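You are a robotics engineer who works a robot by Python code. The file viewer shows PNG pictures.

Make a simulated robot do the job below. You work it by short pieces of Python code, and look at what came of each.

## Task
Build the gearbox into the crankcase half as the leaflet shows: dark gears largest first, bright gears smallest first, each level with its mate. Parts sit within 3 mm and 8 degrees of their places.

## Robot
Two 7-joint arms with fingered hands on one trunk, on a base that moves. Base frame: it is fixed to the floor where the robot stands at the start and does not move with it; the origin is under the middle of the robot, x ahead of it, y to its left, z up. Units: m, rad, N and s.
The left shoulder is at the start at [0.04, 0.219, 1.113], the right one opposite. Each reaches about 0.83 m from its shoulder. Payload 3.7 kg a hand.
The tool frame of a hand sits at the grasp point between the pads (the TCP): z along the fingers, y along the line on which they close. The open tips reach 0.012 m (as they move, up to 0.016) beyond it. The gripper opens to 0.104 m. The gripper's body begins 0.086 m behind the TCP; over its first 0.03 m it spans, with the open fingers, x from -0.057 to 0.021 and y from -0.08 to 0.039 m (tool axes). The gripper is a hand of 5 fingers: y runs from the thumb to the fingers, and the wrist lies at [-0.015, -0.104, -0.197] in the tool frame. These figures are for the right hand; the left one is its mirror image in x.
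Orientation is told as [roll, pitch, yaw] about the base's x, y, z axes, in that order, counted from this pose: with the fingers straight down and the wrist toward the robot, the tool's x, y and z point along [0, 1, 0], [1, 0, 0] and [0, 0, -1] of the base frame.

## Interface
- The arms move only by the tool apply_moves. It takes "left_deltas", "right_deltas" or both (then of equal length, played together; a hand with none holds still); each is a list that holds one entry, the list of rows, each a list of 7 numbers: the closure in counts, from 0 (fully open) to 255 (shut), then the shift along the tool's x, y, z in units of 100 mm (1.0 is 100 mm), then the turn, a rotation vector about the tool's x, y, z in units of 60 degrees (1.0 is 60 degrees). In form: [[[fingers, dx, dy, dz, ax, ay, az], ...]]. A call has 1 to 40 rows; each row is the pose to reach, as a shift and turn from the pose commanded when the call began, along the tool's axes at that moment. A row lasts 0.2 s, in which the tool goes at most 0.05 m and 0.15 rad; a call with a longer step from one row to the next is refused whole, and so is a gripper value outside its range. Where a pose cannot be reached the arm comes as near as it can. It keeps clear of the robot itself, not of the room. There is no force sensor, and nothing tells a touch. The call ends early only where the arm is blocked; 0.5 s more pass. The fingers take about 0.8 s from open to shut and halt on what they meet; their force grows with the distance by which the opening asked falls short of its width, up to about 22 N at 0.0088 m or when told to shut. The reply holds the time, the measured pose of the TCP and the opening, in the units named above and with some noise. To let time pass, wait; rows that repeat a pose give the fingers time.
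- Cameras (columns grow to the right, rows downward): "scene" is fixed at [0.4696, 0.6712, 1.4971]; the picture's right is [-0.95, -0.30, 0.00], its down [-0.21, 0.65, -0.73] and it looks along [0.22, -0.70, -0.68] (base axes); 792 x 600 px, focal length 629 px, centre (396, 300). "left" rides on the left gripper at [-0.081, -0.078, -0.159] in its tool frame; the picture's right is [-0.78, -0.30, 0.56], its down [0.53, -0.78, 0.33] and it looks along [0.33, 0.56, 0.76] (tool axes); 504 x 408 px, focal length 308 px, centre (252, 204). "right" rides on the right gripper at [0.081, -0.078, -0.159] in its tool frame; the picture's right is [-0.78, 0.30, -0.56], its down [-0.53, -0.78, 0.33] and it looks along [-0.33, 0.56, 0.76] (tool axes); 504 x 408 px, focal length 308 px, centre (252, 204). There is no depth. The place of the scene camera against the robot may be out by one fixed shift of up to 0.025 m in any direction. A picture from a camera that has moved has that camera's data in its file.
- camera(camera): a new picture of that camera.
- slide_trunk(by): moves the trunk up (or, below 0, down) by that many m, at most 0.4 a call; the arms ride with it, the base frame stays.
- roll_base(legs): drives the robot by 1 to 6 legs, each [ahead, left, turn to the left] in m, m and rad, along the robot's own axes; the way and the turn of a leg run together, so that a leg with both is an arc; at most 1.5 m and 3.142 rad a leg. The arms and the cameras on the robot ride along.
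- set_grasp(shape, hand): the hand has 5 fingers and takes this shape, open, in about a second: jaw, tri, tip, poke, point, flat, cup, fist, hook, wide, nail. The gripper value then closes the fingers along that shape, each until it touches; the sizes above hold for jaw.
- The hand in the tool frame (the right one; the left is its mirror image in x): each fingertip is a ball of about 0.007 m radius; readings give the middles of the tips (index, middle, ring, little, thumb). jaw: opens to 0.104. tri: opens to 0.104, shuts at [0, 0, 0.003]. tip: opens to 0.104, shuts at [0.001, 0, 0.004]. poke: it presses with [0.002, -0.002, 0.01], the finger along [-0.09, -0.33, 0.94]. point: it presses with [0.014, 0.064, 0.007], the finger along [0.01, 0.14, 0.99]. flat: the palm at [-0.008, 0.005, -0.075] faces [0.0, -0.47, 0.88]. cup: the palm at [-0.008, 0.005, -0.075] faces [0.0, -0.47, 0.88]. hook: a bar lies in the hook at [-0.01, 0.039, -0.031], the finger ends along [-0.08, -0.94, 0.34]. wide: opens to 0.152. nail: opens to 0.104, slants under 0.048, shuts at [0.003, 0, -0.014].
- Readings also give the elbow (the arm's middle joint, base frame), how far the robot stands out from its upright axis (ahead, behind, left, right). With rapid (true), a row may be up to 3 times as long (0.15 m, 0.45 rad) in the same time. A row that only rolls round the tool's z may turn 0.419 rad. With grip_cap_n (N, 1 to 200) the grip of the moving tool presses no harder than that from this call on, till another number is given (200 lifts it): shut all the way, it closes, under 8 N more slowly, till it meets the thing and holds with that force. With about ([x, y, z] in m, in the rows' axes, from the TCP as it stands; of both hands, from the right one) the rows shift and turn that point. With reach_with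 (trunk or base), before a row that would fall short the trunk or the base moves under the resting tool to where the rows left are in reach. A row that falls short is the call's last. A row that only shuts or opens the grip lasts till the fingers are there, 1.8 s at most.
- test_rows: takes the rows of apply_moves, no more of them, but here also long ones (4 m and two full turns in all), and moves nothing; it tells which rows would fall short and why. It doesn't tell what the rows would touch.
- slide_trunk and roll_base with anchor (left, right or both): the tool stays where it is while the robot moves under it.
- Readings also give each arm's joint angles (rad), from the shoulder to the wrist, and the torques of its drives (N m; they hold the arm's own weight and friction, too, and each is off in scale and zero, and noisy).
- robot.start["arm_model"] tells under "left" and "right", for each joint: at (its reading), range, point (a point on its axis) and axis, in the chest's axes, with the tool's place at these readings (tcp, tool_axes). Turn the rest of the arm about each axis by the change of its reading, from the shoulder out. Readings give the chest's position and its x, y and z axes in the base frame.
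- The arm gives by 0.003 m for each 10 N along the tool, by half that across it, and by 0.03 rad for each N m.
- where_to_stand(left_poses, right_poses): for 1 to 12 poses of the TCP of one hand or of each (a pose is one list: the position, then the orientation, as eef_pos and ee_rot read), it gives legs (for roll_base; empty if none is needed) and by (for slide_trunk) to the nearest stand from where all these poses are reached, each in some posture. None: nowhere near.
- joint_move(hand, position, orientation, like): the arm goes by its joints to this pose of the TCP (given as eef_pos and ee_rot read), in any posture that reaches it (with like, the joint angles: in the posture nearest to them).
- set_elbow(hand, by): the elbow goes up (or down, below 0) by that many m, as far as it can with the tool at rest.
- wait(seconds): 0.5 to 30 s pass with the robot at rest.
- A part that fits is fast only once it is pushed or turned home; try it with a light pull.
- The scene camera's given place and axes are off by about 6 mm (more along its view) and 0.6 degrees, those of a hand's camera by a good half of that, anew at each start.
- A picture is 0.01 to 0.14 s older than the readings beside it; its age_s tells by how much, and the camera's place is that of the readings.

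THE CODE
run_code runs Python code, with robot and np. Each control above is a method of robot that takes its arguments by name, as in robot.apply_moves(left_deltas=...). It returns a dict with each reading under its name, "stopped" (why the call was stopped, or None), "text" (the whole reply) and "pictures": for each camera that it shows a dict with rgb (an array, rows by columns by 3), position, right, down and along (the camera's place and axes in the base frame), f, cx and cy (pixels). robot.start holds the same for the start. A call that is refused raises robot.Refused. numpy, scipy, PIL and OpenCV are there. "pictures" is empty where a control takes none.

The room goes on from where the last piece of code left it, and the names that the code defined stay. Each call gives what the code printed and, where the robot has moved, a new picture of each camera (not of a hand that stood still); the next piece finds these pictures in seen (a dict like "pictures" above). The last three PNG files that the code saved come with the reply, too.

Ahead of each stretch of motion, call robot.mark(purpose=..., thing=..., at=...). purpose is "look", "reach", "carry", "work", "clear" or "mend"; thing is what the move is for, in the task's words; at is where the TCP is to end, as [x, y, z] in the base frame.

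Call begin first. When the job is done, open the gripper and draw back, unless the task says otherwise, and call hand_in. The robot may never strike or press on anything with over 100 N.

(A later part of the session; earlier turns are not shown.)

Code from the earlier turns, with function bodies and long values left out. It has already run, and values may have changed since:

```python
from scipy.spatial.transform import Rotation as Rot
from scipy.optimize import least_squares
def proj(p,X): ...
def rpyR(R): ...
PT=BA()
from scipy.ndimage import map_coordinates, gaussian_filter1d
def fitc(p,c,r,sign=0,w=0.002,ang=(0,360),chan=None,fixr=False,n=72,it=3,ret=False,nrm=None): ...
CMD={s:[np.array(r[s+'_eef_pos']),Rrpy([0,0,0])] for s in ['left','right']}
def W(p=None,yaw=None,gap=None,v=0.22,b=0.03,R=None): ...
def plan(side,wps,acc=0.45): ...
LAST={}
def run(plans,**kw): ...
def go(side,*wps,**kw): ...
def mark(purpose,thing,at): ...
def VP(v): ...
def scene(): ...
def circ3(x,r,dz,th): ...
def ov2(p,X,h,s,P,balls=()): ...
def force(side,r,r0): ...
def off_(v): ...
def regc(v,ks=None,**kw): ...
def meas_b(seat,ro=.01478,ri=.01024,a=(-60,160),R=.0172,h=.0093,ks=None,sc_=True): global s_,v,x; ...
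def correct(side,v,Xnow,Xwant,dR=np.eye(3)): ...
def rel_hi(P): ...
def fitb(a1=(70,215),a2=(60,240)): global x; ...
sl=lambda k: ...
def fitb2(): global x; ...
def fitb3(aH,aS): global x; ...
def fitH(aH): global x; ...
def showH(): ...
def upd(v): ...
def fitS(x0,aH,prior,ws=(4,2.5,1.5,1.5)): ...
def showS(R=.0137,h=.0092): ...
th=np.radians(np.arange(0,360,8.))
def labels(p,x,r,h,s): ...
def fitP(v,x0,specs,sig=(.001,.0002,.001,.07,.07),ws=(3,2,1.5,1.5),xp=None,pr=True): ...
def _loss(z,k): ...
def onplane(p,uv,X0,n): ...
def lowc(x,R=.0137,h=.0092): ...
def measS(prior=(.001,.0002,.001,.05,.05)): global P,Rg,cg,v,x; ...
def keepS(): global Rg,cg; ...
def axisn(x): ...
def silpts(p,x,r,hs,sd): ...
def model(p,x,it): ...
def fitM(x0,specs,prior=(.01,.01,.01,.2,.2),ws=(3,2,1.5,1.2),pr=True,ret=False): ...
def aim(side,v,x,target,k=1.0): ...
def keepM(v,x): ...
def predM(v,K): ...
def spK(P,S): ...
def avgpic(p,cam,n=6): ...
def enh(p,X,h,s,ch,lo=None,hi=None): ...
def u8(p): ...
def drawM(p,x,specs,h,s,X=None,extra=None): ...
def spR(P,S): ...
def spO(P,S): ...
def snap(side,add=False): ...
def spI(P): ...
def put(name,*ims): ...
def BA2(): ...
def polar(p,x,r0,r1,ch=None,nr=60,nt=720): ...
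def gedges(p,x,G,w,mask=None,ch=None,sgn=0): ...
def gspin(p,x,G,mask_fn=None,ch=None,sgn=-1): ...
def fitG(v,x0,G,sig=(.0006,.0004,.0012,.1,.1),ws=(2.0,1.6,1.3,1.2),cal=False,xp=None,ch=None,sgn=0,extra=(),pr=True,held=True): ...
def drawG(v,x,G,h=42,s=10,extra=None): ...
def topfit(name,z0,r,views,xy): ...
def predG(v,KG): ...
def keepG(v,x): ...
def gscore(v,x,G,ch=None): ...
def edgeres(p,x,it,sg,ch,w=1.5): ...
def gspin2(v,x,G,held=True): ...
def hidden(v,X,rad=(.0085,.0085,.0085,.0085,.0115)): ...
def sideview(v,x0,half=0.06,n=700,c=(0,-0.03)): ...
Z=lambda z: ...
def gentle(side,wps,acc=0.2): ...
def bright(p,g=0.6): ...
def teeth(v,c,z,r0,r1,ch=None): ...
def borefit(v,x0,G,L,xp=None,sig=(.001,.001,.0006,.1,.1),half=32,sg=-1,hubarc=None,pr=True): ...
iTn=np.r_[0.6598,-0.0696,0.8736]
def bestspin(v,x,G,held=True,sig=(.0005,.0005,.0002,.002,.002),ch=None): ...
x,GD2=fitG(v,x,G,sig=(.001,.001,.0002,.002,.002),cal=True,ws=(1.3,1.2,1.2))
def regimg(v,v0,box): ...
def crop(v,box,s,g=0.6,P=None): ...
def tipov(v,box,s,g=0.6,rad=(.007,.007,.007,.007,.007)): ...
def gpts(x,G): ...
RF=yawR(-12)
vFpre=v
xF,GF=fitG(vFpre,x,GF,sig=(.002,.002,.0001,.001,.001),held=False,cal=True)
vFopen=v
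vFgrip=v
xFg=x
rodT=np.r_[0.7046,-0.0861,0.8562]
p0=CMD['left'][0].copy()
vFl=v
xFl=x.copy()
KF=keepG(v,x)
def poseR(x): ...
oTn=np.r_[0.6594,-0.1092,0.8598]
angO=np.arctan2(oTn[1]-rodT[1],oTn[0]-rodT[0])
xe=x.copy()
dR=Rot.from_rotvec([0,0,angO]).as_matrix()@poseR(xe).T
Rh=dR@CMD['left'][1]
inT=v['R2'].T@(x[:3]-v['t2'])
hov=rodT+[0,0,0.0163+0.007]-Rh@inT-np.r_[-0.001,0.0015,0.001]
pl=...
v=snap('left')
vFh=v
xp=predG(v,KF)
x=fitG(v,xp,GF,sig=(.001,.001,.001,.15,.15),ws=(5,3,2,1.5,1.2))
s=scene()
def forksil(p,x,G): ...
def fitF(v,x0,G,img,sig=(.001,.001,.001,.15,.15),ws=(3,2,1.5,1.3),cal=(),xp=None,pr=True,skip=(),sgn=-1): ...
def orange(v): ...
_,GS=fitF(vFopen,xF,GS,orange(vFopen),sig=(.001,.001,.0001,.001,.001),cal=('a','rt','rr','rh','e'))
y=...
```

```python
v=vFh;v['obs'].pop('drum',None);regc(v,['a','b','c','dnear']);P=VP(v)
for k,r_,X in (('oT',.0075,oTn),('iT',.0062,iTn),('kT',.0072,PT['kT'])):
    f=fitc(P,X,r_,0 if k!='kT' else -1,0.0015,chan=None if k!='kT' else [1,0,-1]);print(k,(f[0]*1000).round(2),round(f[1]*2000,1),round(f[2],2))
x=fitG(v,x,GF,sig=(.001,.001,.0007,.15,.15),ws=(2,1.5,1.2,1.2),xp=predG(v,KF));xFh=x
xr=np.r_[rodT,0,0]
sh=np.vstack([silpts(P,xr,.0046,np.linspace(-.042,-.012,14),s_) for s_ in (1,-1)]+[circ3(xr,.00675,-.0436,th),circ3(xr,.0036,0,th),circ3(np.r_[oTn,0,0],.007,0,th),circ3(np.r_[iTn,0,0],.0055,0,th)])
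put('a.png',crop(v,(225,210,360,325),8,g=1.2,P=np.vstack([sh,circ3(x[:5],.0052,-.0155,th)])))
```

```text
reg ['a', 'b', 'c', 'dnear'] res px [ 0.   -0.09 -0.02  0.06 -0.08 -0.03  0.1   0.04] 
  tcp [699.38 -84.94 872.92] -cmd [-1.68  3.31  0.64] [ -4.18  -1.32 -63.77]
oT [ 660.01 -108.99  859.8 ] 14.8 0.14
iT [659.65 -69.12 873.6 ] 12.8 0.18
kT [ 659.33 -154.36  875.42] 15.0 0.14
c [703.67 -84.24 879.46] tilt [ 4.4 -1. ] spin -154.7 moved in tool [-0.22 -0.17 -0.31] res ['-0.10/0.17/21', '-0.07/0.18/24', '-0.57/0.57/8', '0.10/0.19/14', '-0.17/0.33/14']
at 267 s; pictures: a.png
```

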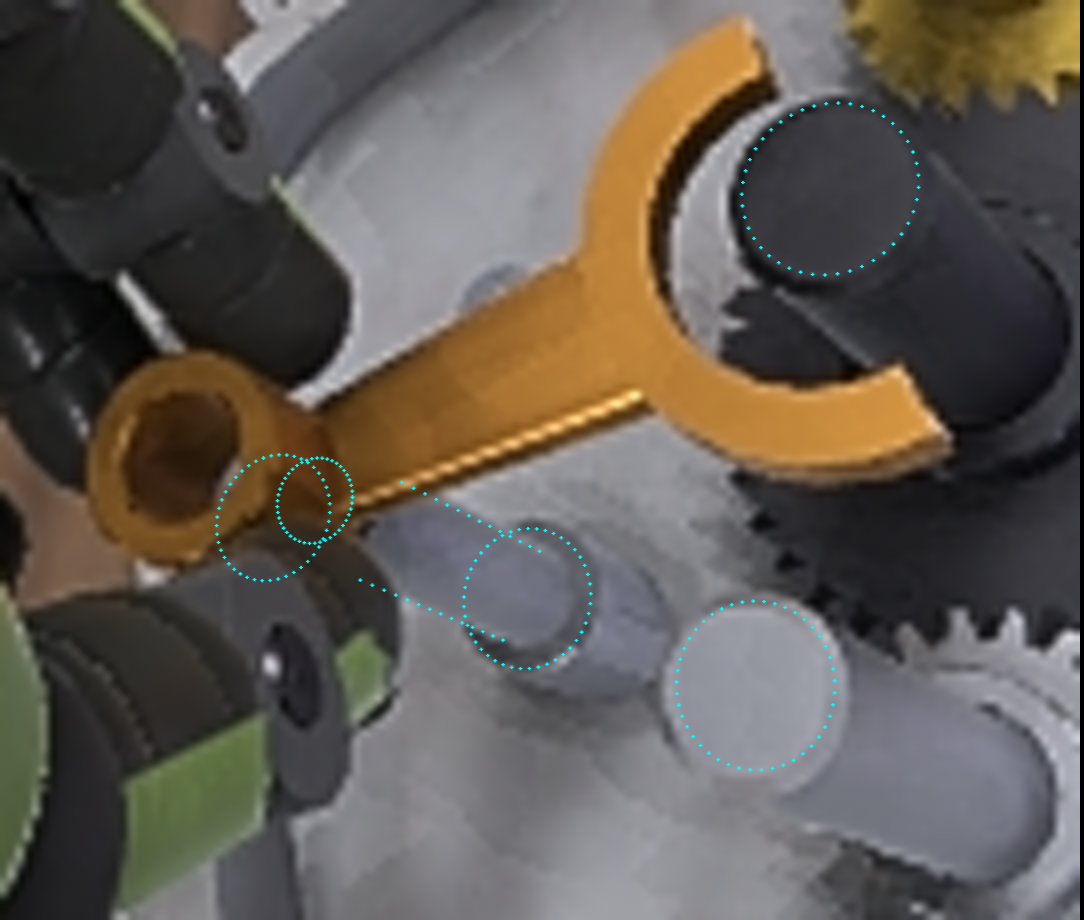

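```python
def aimF(side,v,xe,H,bottom,ang):
    dR=Rot.from_rotvec([0,0,ang]).as_matrix()@poseR(xe).T
    return correct(side,v,xe[:3]-axisn(xe)*H,bottom,dR)
xe=xFh.copy();xe[3:5]=np.radians([3.8,-1.3])
rodN=np.r_[0.7047,-0.0860,0.8562]
pa,Ra=aimF('left',vFh,xe,0.0163,rodN+[0,0,0.002],angO);print(pa,np.degrees(rpyR(Ra)))
mark('carry','orange fork',pa)
r=go('left',W(pa,R=Ra,v=0.03))
v=snap('left');v['p']=avgpic(v['p'],'left',4);regc(v,['a','b','c','dnear'])
KF=keepG(vFh,xFh);xp=predG(v,KF);print((xp[:3]*1000).round(2),np.degrees(xp[3:]).round(1))
x=fitG(v,xp,GF,sig=(.001,.001,.0007,.15,.15),ws=(3,2,1.5,1.2));print('   bottom',((x[:3]-axisn(x)*0.0163)*1000).round(2),'ring',((x[:3]+poseR(x)@np.r_[0.0507,0,-.0163])*1000).round(2))
P=VP(v)
for k,r_,X in (('oT',.0075,oTn),('iT',.0062,iTn)):
    f=fitc(P,X,r_,0,0.0015);print(k,(f[0]*1000).round(2),round(f[1]*2000,1),round(f[2],2))
sh=np.vstack([silpts(P,xr,.0046,np.linspace(-.042,-.012,14),s_) for s_ in (1,-1)]+[circ3(xr,.00675,-.0436,th),circ3(xr,.0036,0,th)])
put('a.png',crop(v,(225,200,360,325),7,g=1,P=np.vstack([sh,circ3(x[:5],.0052,-.0155,th),gpts(x,GF)[0]])),crop(v,(225,200,360,325),7,g=1))
```

```text
[ 0.7019847  -0.09058251  0.86747787] [ -7.12712295  -4.34488994 -61.93471372]
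left t 268.4 rows 5 pos [700.8 -89.  869.3] err [-1.2  1.6  1.8] rot [ -7.   -4.1 -61.7] gap 0.0104 q [ 1.16  0.44 -1.19  1.61  1.32 -1.05  0.  ]
   tips [[-5.6, 11.0, 4.1], [11.5, 11.2, 4.1], [26.3, 6.9, -0.5], [42.3, 8.8, -11.5], [-0.2, -13.9, 2.8]]
left tcp(cam) [700.95 -88.84 868.55] -cmd [-1.03  1.75  1.07] rot [ -7.04  -4.11 -61.78]
reg ['a', 'b', 'c'] res px [-0.02  0.05  0.06 -0.05 -0.02  0.01] 
  tcp [700.29 -88.86 868.55] -cmd [-1.69  1.72  1.07] [ -7.11  -4.08 -61.82]
[704.7  -87.59 874.95] [   0.6    0.4 -153. ]
c [704.54 -87.52 875.39] tilt [0.3 2.4] spin -153.7 moved in tool [-0.16 -0.1  -0.44] res ['-0.26/0.31/21', '-0.17/0.37/24', '-0.68/0.68/8', '0.22/0.41/12', '0.04/0.19/15']
   bottom [703.87 -87.43 859.1 ] ring [ 658.44 -109.87  860.86]
oT [ 659.75 -109.19  859.8 ] 14.9 0.18
iT [659.51 -69.25 873.6 ] 12.8 0.18
at 268 s; pictures: scene, left, a.png
```

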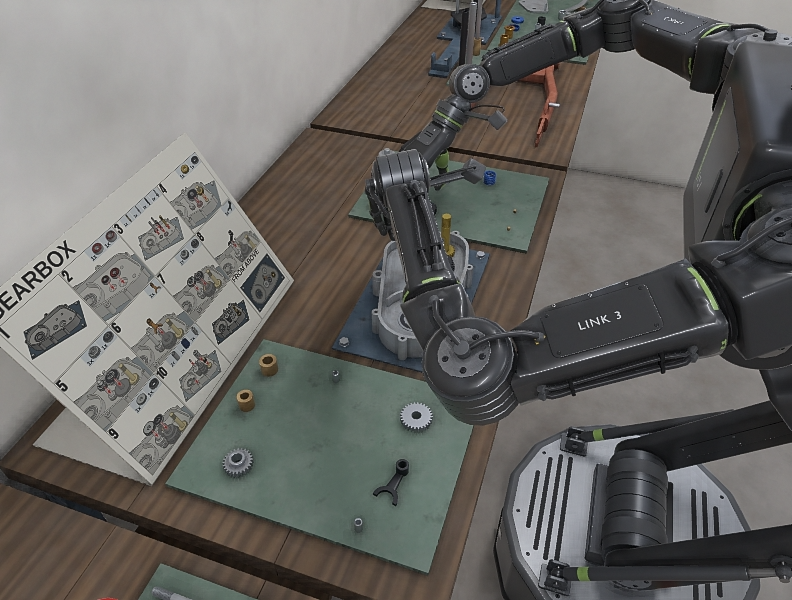

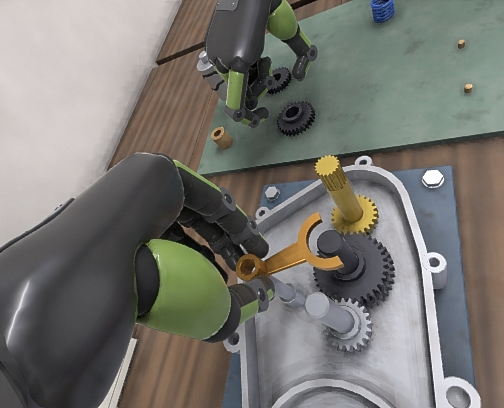

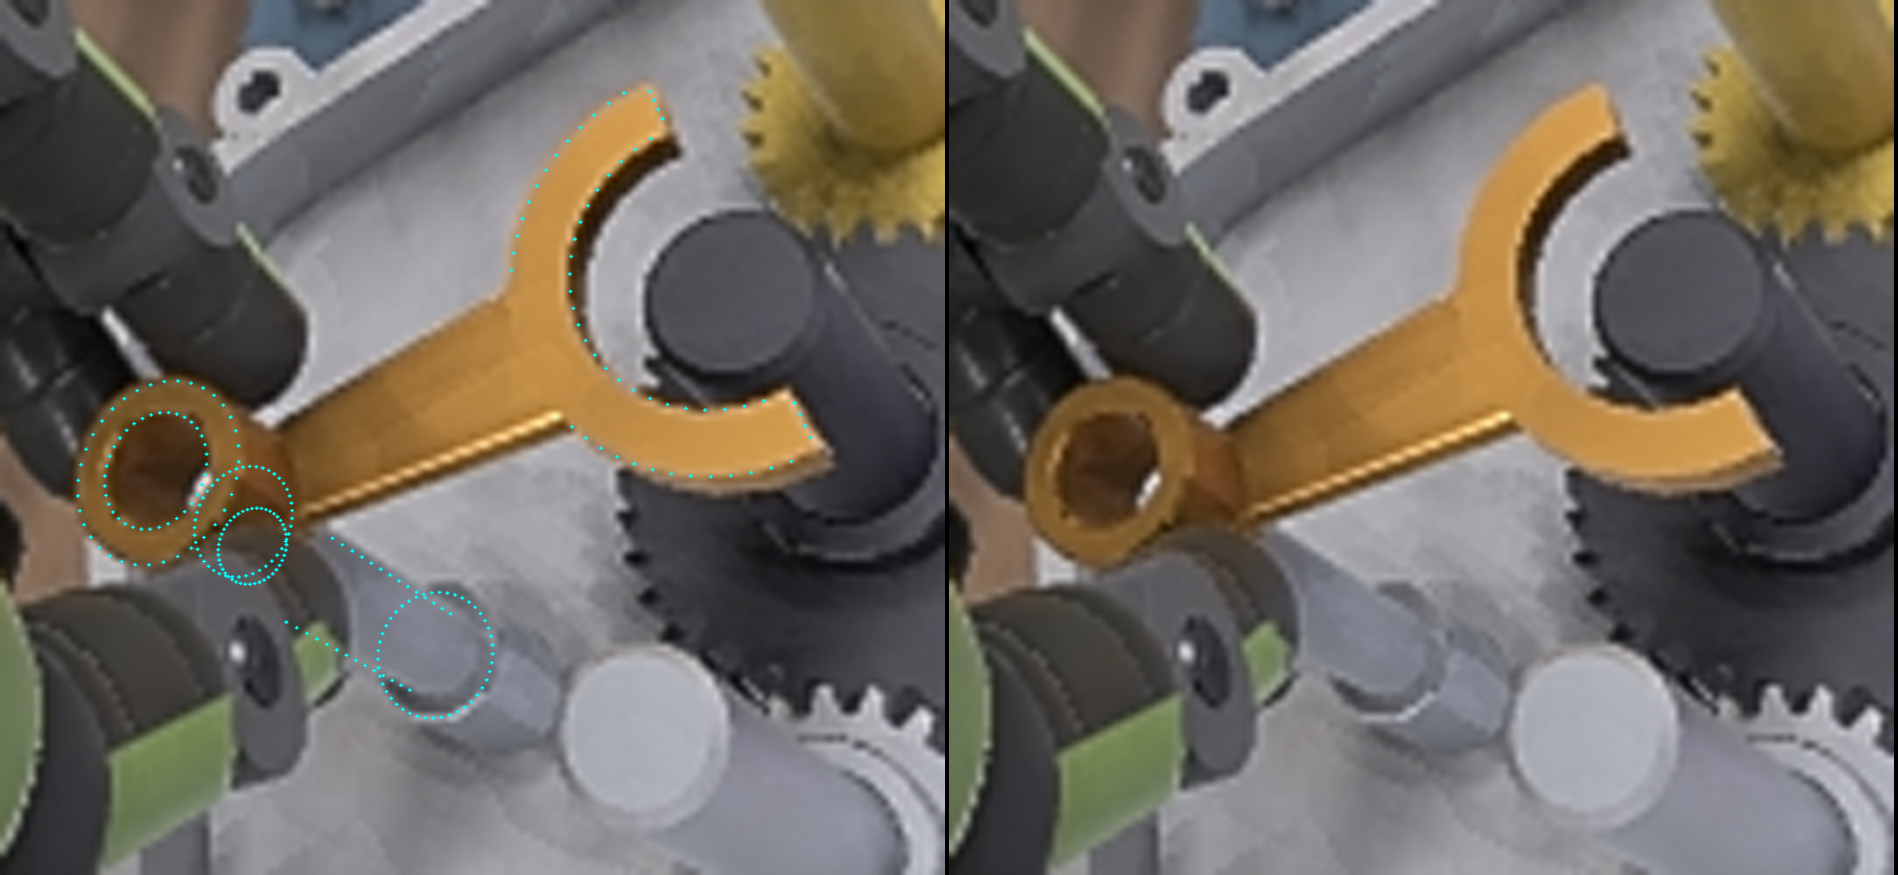

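```python
vFh2=v;xFh2=xp.copy();xFh2[:3]=(xp[:3]+x[:3])/2;xFh2[3:5]=0;KF=keepG(v,xFh2)
p0,Rc=CMD['left'];p0=p0.copy();free=LAST['r']
pa=p0+[0.0002,0.0013,0]
mark('carry','orange fork',pa-[0,0,0.0085])
rows=[(pa-[0,0,z],Rc,255) for z in (0.0005,0.0015,0.003,0.0045,0.0065,0.0085)]
r=run({'left':rows});print(force('left',r,free).round(1))
v=snap('left');v['p']=avgpic(v['p'],'left',4);regc(v,['a','b','c','dnear'])
def lookF(v,K,G=None):
    G=G or GF
    xp=predG(v,K);print((xp[:3]*1000).round(2),np.degrees(xp[3:]).round(1))
    x=fitG(v,xp,G,sig=(.001,.001,.001,.15,.15),ws=(4,3,2,1.5,1.2));print('   bottom',((x[:3]-axisn(x)*G['H'])*1000).round(2),'ring',((x[:3]+poseR(x)@np.r_[G['a']/100,0,-G['H']])*1000).round(2))
    return xp,x
xp,x=lookF(v,KF)
put('a.png',crop(v,(225,200,360,325),7,g=1,P=np.vstack([circ3(xr,.0036,0,th),gpts(xp,GF)[0]])),crop(v,(225,200,360,325),7,g=1))
```

```text
left t 269.9 rows 6 pos [701.5 -87.9 859.4] err [-0.7  1.4  0.4] rot [ -7.   -4.1 -61.7] gap 0.0104 q [ 1.14  0.44 -1.2   1.6   1.32 -1.03 -0.01]
   tips [[-5.6, 11.0, 4.1], [11.5, 11.2, 4.1], [26.3, 6.9, -0.5], [42.3, 8.8, -11.5], [-0.2, -13.9, 2.8]]
[ 0.3  0.1 -0.1]
left tcp(cam) [702.58 -86.94 859.08] -cmd [0.39 2.34 0.1 ] rot [ -6.96  -4.2  -61.78]
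reg ['a', 'b', 'c'] res px [-0.13  0.1   0.17 -0.01  0.   -0.08] 
  tcp [700.67 -87.24 859.27] -cmd [-1.51  2.04  0.3 ] [ -7.12  -4.14 -61.78]
[704.99 -85.93 865.91] [-1.000e-01 -0.000e+00 -1.529e+02]
c [704.69 -85.88 866.16] tilt [ 0.6 -0.7] spin -152.7 moved in tool [-0.27 -0.17 -0.23] res ['-0.10/0.18/21', '0.01/0.19/25', '-0.62/0.62/7', '-0.04/0.13/12', '-0.09/0.18/16']
   bottom [704.88 -85.71 849.86] ring [ 659.85 -108.91  849.09]
at 270 s; pictures: scene, left, a.png
```

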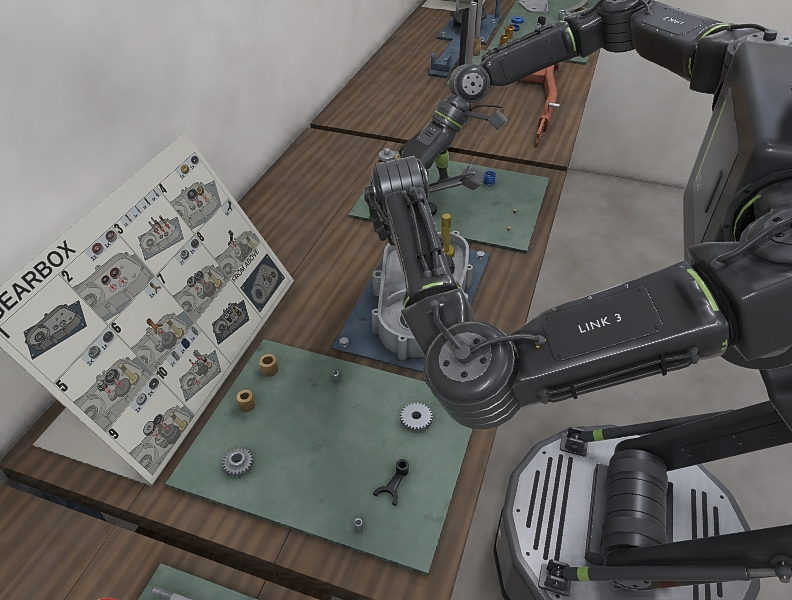

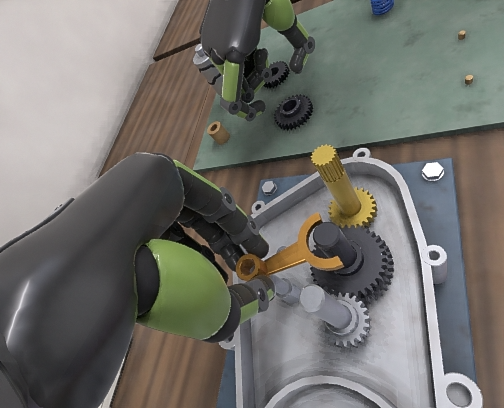

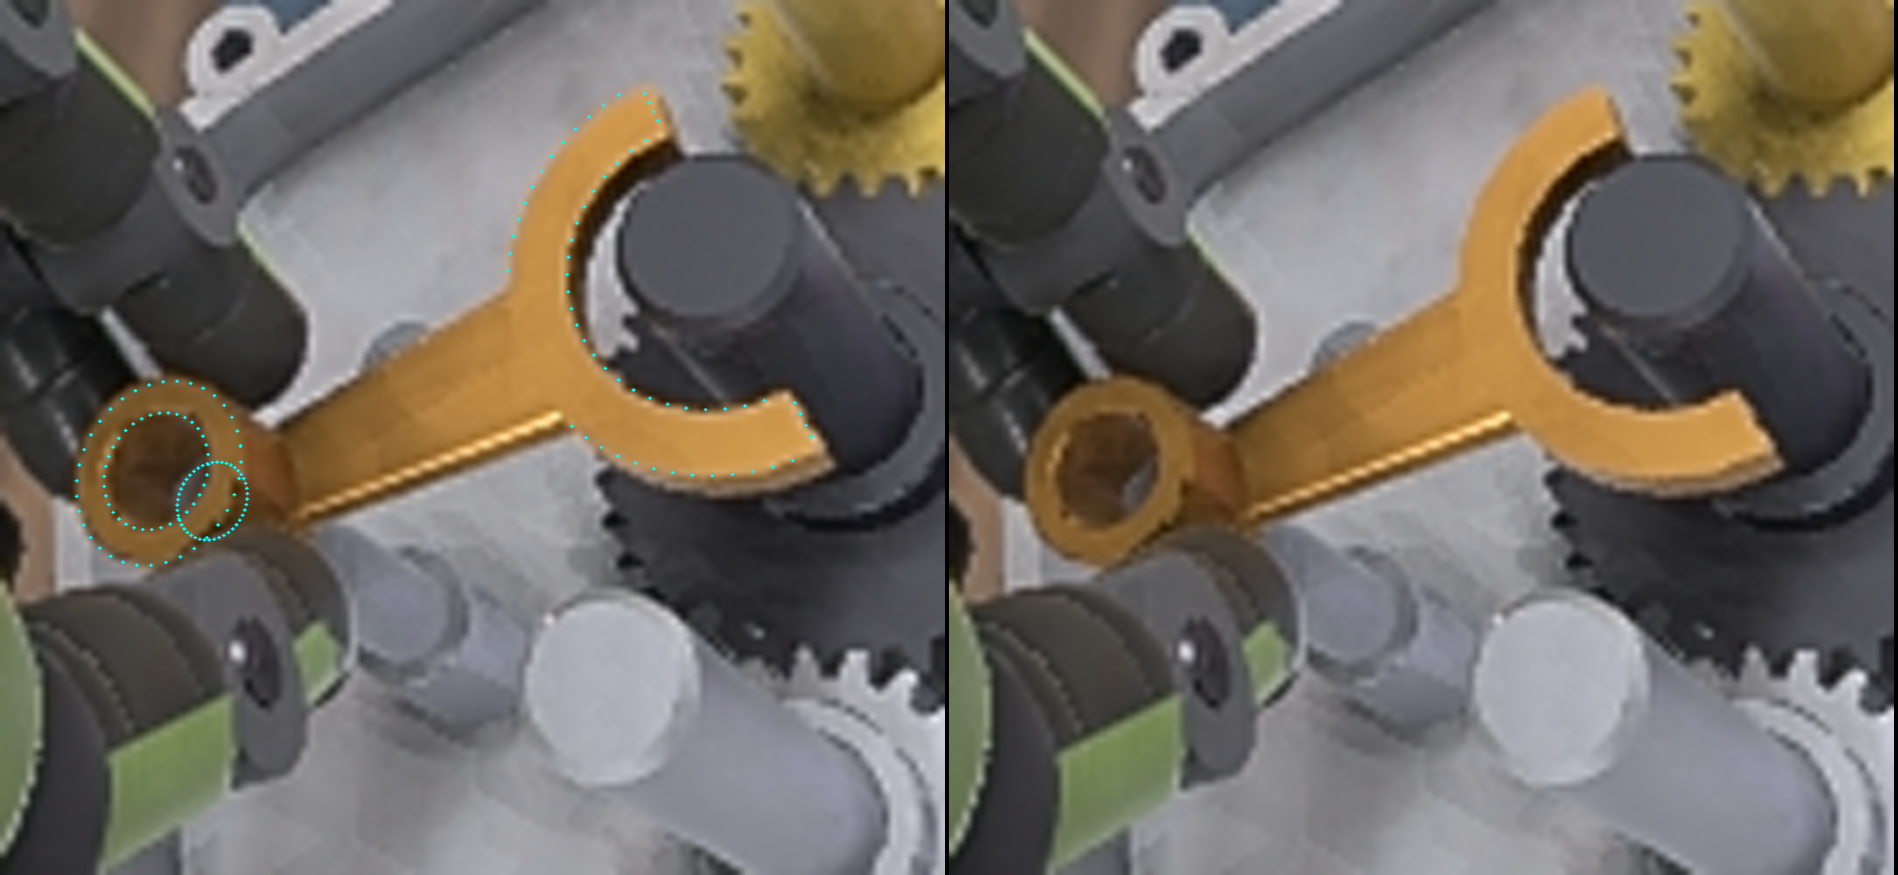

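```python
KF=keepG(v,(x+xp)/2);p0,Rc=CMD['left'];p0=p0.copy()
pb=p0+[-0.0001,-0.0001,-0.0275]
mark('carry','orange fork',pb-[0,0,0.009])
r=go('left',W(pb,v=0.03));print(force('left',r,free).round(1))
v=snap('left');v['p']=avgpic(v['p'],'left',4);regc(v,['a','b','c','dnear'])
xp,x=lookF(v,KF)
xh=np.r_[0.6595,-0.1092,0.8195,0,0]
put('a.png',crop(v,(225,185,370,325),6,g=0.8,P=np.vstack([circ3(xh,.0124,0,th),gpts(x,GF)[0]])),crop(v,(225,185,370,325),6,g=0.8))
```

```text
left t 271.3 rows 5 pos [701.5 -88.6 833.8] err [-0.6  0.8  2.3] rot [ -7.   -4.1 -61.7] gap 0.01 q [ 1.1   0.43 -1.22  1.58  1.29 -0.99 -0.04]
   tips [[-5.0, 11.0, 4.8], [11.5, 11.2, 4.1], [26.3, 6.9, -0.5], [42.3, 8.8, -11.5], [-0.9, -13.0, 2.6]]
[0.1 0.3 0.3]
left tcp(cam) [701.57 -87.84 832.15] -cmd [-0.51  1.54  0.67] rot [ -6.97  -4.18 -61.85]
reg ['a', 'b', 'c'] res px [-0.07 -0.04  0.05  0.06  0.02 -0.02] 
  tcp [700.72 -87.84 832.3 ] -cmd [-1.36  1.54  0.82] [ -6.98  -4.15 -61.92]
[704.87 -86.51 839.09] [   0.3   -0.5 -153. ]
c [704.85 -86.87 838.93] tilt [ 0.6 -1. ] spin -150.6 moved in tool [-0.16  0.29  0.19] res ['-0.15/0.20/19', '-0.11/0.31/17', '-0.19/0.20/4', '0.02/0.07/11', '0.10/0.20/13']
   bottom [705.14 -86.7  822.64] ring [ 661.02 -111.58  821.6 ]
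at 271 s; pictures: scene, left, a.png
```

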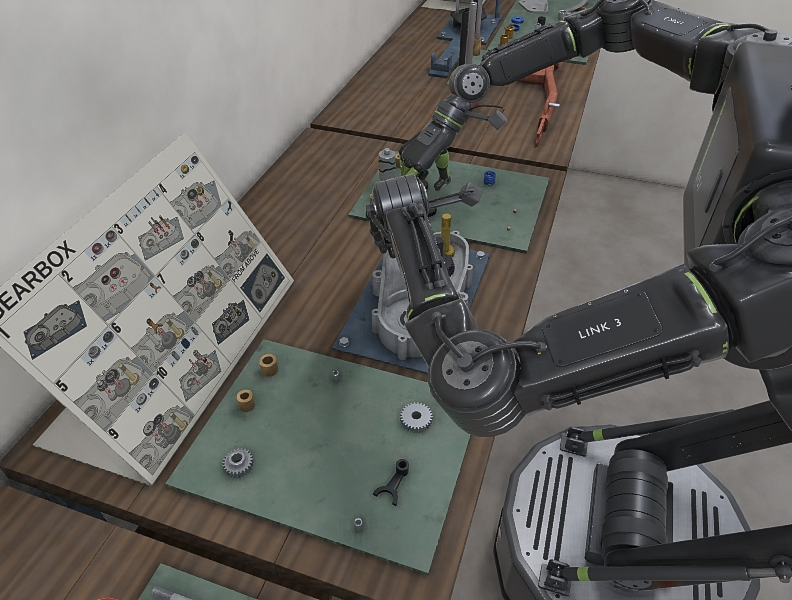

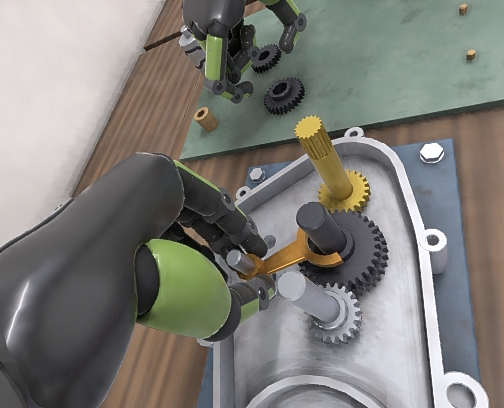

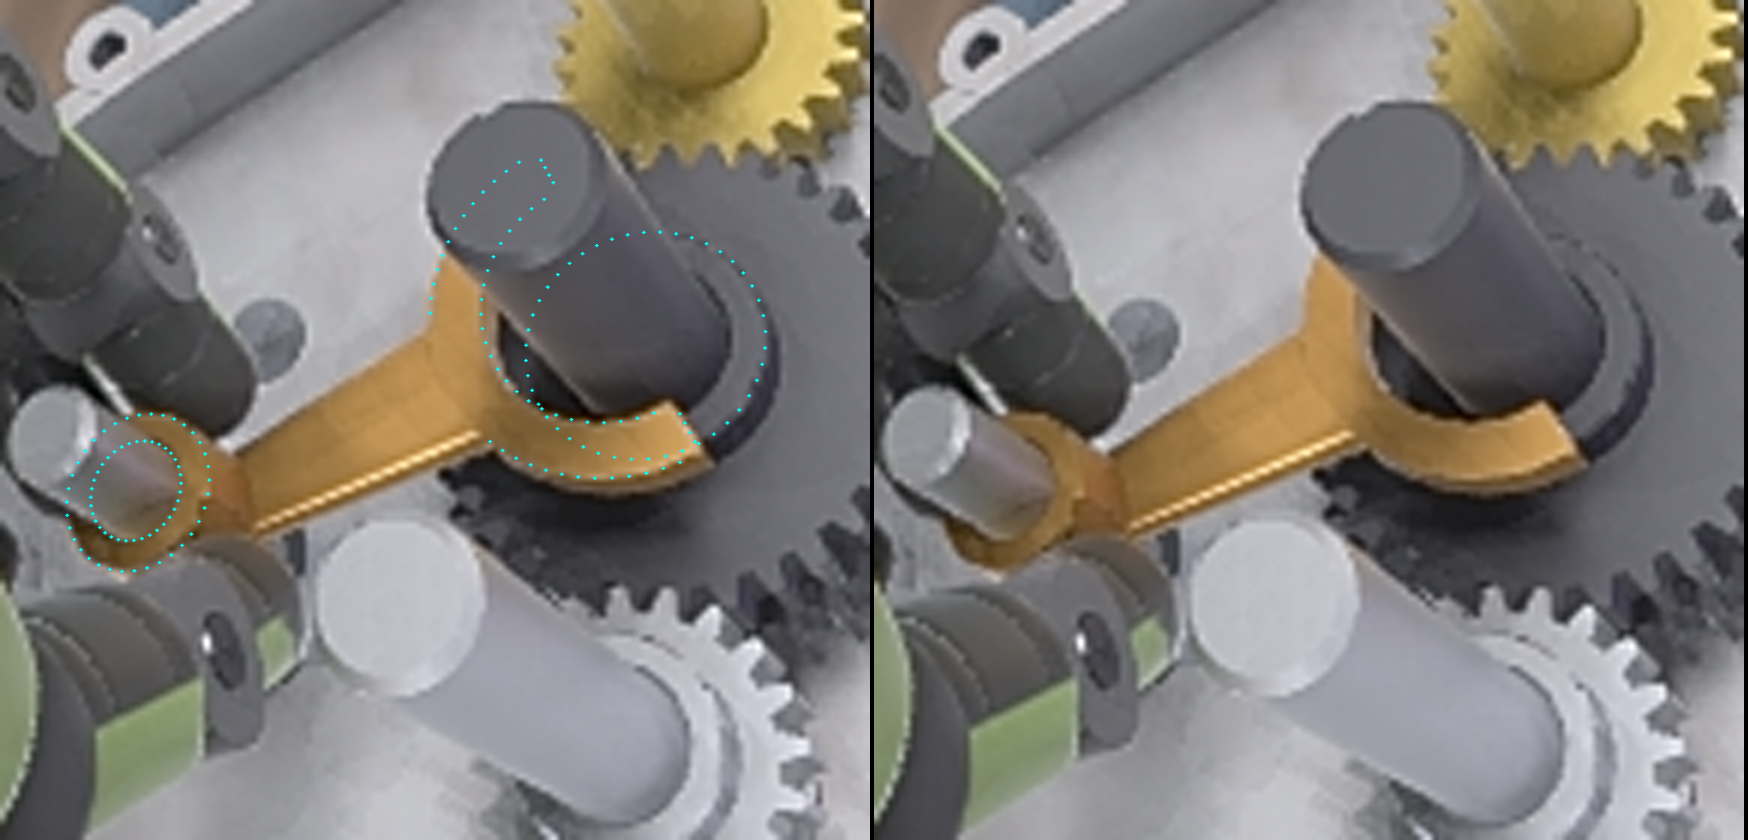

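```python
_hidden=hidden
SH=[(oTn,.0085),(iTn,.007),(PT['kT'],.008),(rodN,.005)]
def shaftmask(p,X):
    out=np.zeros(len(X),bool)
    for T,r_ in SH:
        for s_ in np.linspace(0.002,0.4,120):
            Q=X+(p['position']-X)*s_;out|=(np.hypot(Q[:,0]-T[0],Q[:,1]-T[1])<r_+.0004)&(Q[:,2]<T[2]+.0005)
    return out
def hidden(v,X,rad=(.0085,.0085,.0085,.0085,.0115)):
    m=_hidden(v,X,rad)
    return m|shaftmask(VP(v),X) if MASK['on'] else m
MASK={'on':True}
x1=fitG(v,x,GF,sig=(.0005,.0005,.0007,.015,.015),ws=(2,1.5,1.2),xp=np.r_[rodN[:2],xp[2],0,0,0]);ring=x1[:3]+poseR(x1)@np.r_[0.0507,0,-.0163];print(ring*1000)
f=fitc(VP(v),xh[:3],.0124,0,0.001,ang=(150,280),fixr=True);print('hub',f)
sl=x1[:3]-axisn(x1)*0.008
sh_=np.r_[rodN[:2]-sl[:2],0]*0.7
perp=np.r_[0.455,-0.89,0];lat=(ring+sh_-xh[:3])@perp;da=-lat/0.0507;print('lat',lat*1000,np.degrees(da))
pa,Ra=correct('left',v,sl,sl+sh_-[0,0,0.001],Rot.from_rotvec([0,0,da]).as_matrix())
KF=keepG(v,x1)
r=go('left',W(pa,R=Ra,v=0.03))
v=snap('left');v['p']=avgpic(v['p'],'left',4);regc(v,['a','b','c','dnear'])
xp=predG(v,KF);x1=fitG(v,xp,GF,sig=(.0005,.0005,.0007,.015,.015),ws=(3,2,1.5,1.2),xp=np.r_[rodN[:2],xp[2],0,0,0]);ring=x1[:3]+poseR(x1)@np.r_[0.0507,0,-.0163];print(ring*1000,'lat',(ring-xh[:3])@perp*1000)
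put('a.png',crop(v,(225,185,370,325),6,g=0.8,P=np.vstack([circ3(xh,.0124,0,th),gpts(x1,GF)[0]])),crop(v,(225,185,370,325),6,g=0.8))
```

```text
c [704.78 -86.67 839.19] tilt [0. 0.] spin -151.0 moved in tool [-0.25  0.63 -0.03] res ['-0.23/0.24/17', '-0.07/0.30/16', '-0.16/0.21/4', '-0.17/0.17/1', '0.19/0.35/13']
[ 660.4545795  -111.27826931  822.88889708]
hub (array([ 0.65942647, -0.10852775,  0.8195    ]), 0.0124, np.float64(0.16264323518315124))
lat 1.8456907356009773 -2.085804525371446
left t 272.3 rows 3 pos [700.8 -86.2 831.8] err [-1.2  2.6  1.3] rot [ -7.3  -4.3 -63.8] gap 0.01 q [ 1.1   0.43 -1.21  1.56  1.33 -0.99 -0.11]
   tips [[-6.3, 11.1, 3.6], [11.5, 11.2, 4.1], [26.3, 6.9, -0.5], [42.3, 8.8, -11.5], [-0.3, -13.1, 3.1]]
left tcp(cam) [702.43 -86.91 830.58] -cmd [0.44 1.86 0.1 ] rot [ -7.21  -4.23 -63.82]
reg ['a', 'b', 'c', 'dnear'] res px [ 0.02 -0.1   0.08  0.02 -0.29  0.01  0.14  0.03] 
  tcp [700.96 -86.24 831.32] -cmd [-1.03  2.53  0.84] [ -7.26  -4.17 -63.83]
c [705.19 -85.43 838.06] tilt [-0.1 -0.3] spin -154.2 moved in tool [ 0.7  -0.31  0.03] res ['-0.22/0.24/18', '-0.08/0.40/18', '0.04/0.25/4', '0.05/0.07/7', '-0.02/0.22/14']
[ 659.6300971  -107.53916639  821.57028265] lat -1.4189477354264648
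at 272 s; pictures: scene, a.png
```

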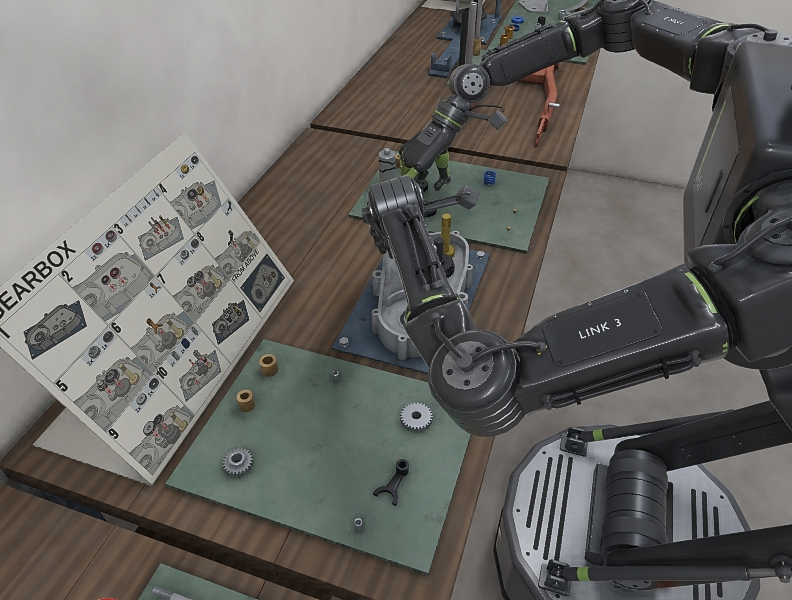

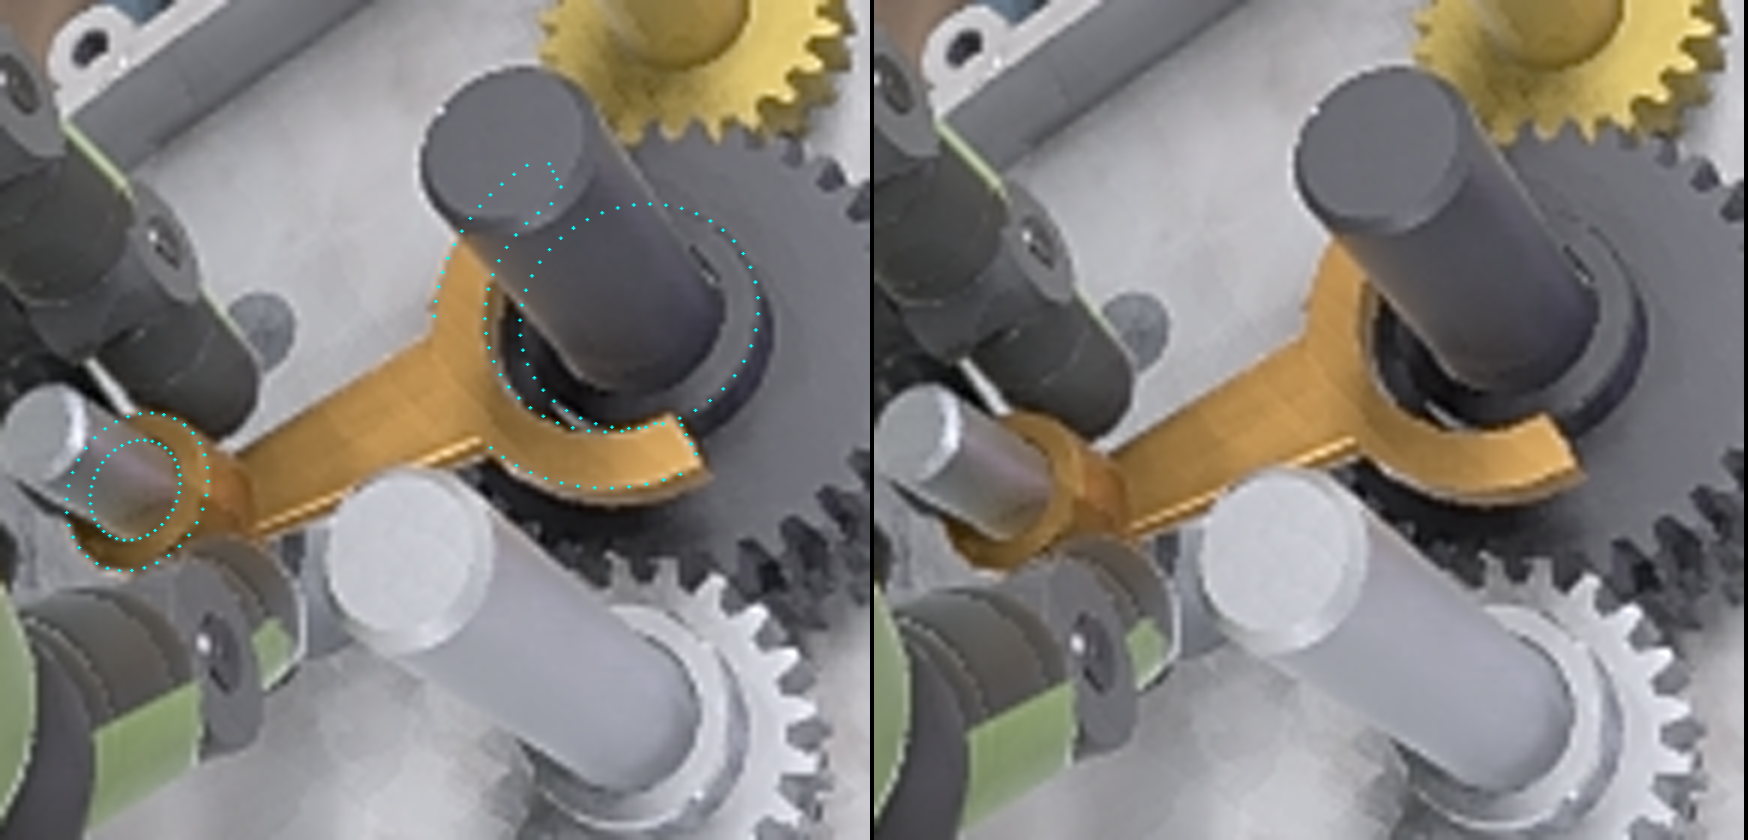

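```python
vF3=v;xF3=x1;KF=keepG(v,x1)
xg=bestspin(v,np.r_[xh[:3],0,0,0],GD2);xg=fitG(v,xg,GD2,sig=(.001,.001,.0003,.005,.005))
f=fitc(VP(v),xh[:3],.0124,0,0.001,ang=[(100,280)],fixr=True);print('hub',f)
lat=(ring-xg[:3])@perp;print('lat',lat*1000)
p0,Rc=CMD['left'];p0=p0.copy()
pa=p0+[-0.0001,-0.0005,0]
Ra=Rot.from_rotvec([0,0,np.radians(0.4)]).as_matrix()@Rc
r=run({'left':[(pa-[0,0,z],Ra,255) for z in (0.0007,0.0018,0.003,0.0045)]});print(force('left',r,free).round(1))
v=snap('left');v['p']=avgpic(v['p'],'left',4);regc(v,['a','b','c','dnear'])
xp=predG(v,KF);x1=fitG(v,xp,GF,sig=(.0005,.0005,.0007,.03,.03),ws=(3,2,1.5,1.2),xp=np.r_[rodN[:2],xp[2],0,0,0]);ring=x1[:3]+poseR(x1)@np.r_[0.0507,0,-.0163];print(ring*1000,'lat',(ring-xg[:3])@perp*1000)
put('a.png',crop(v,(225,185,370,325),6,g=0.8,P=np.vstack([circ3(xh,.0124,0,th),gpts(xp,GF)[0]])),crop(v,(225,185,370,325),6,g=0.8))
```

```text
[np.float32(18.0), np.float32(12.0), np.float32(13.6), np.float32(13.3), np.float32(13.4), np.float32(18.1), np.float32(18.0), np.float32(18.0)]
c [ 659.5  -109.08  819.38] tilt [ 0. -0.] spin 9.5 moved in tool [ 0.13 -0.14  0.07] res ['0.04/0.19/21', '0.13/0.18/20', '-0.05/0.12/37', '0.50/0.50/3', '0.11/0.56/23']
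hub (array([ 0.65952069, -0.10930239,  0.8195    ]), 0.0124, np.float64(0.40126340410848693))
lat -1.3119210553276646
left t 273.4 rows 4 pos [701.8 -87.9 827.2] err [-0.1  1.4  1.2] rot [ -7.1  -4.4 -63.8] gap 0.01 q [ 1.09  0.43 -1.21  1.55  1.32 -0.99 -0.11]
   tips [[-6.3, 11.1, 3.6], [11.5, 11.2, 4.1], [26.3, 6.9, -0.5], [42.3, 8.8, -11.5], [-0.3, -13.1, 3.1]]
[0.8 0.3 0.1]
left tcp(cam) [703.16 -87.1  826.38] -cmd [1.27 2.17 0.4 ] rot [ -7.16  -4.26 -63.75]
reg ['a', 'b', 'c', 'dnear'] res px [ 0.02 -0.1   0.09  0.04 -0.28 -0.03  0.13  0.05] 
  tcp [700.8  -86.57 826.95] -cmd [-1.09  2.7   0.97] [ -7.26  -4.16 -63.8 ]
c [705.26 -85.62 833.9 ] tilt [-0.3 -0.7] spin -153.8 moved in tool [ 0.63 -0.07 -0.32] res ['-0.11/0.14/18', '0.08/0.26/18', '-0.17/0.17/4', '-0.01/0.08/6', '0.01/0.13/15']
[ 659.95761979 -108.05805043  817.14058173] lat -0.7010914276923292
at 273 s; pictures: scene, left, a.png
```

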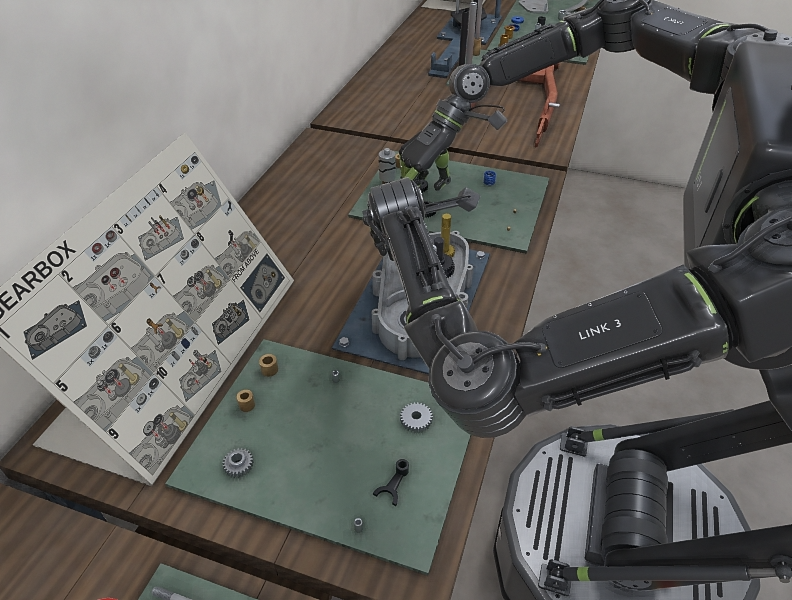

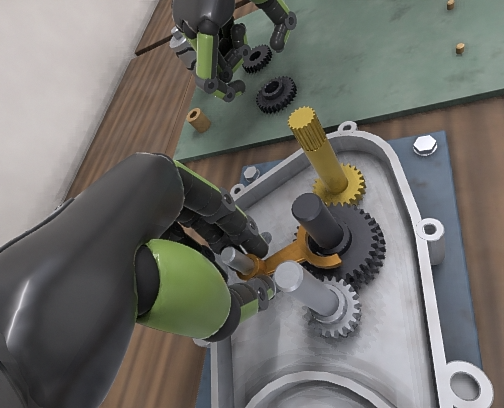

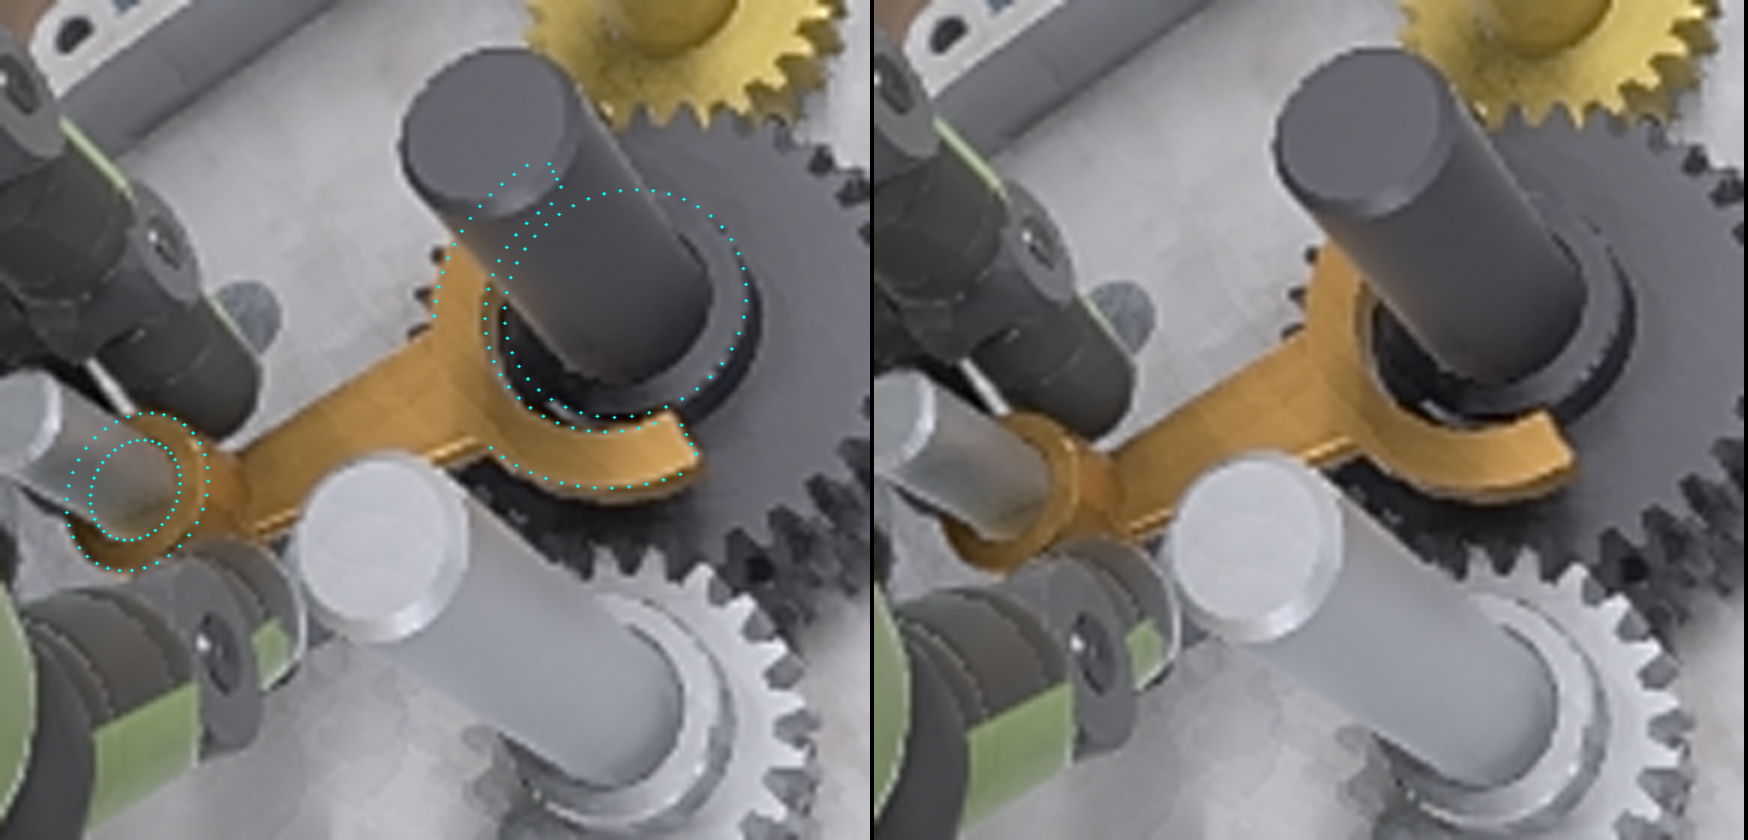

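```python
KF=keepG(v,x1);p0,Rc=CMD['left'];p0=p0.copy()
pa=p0+[-0.0001,-0.0002,0]
r=run({'left':[(pa-[0,0,z],Rc,255) for z in (0.0015,0.0035,0.005,0.0058)]});print(force('left',r,free).round(1))
v=snap('left');v['p']=avgpic(v['p'],'left',4);regc(v,['a','b','c','dnear'])
xp=predG(v,KF);x1=fitG(v,xp,GF,sig=(.0005,.0005,.001,.03,.03),ws=(3,2,1.5,1.2),xp=np.r_[rodN[:2],xp[2],0,0,0]);ring=x1[:3]+poseR(x1)@np.r_[0.0507,0,-.0163];print(ring*1000,'lat',(ring-xg[:3])@perp*1000)
put('a.png',crop(v,(225,185,370,325),6,g=0.8,P=np.vstack([circ3(xh,.0124,0,th),gpts(xp,GF)[0]])),crop(v,(225,185,370,325),6,g=0.8))
```

```text
left t 274.3 rows 4 pos [701.1 -88.4 821.4] err [-0.7  1.1  1.2] rot [ -7.   -4.5 -63.8] gap 0.01 q [ 1.08  0.43 -1.22  1.55  1.32 -0.98 -0.11]
   tips [[-6.3, 11.1, 3.6], [11.5, 11.2, 4.1], [26.3, 6.9, -0.5], [42.3, 8.8, -11.5], [-0.3, -13.1, 3.1]]
[0.1 1.4 3.1]
left tcp(cam) [701.31 -87.88 821.83] -cmd [-0.48  1.59  1.65] rot [ -7.15  -4.35 -63.86]
reg ['a', 'b', 'c', 'dnear'] res px [ 0.08 -0.15 -0.    0.01 -0.33  0.05  0.17  0.03] 
  tcp [700.05 -87.17 822.27] -cmd [-1.74  2.29  2.09] [ -7.19  -4.3  -63.81]
c [704.51 -86.28 829.58] tilt [-0.2  1. ] spin -154.4 moved in tool [-0.33  0.19 -0.29] res ['-0.18/0.23/18', '-0.24/0.24/17', '-0.24/0.24/4', '0.11/0.11/1', '0.15/0.29/16']
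[ 658.48445683 -108.20666311  814.18062522] lat -1.2391152945416055
at 274 s; pictures: scene, left, a.png
```

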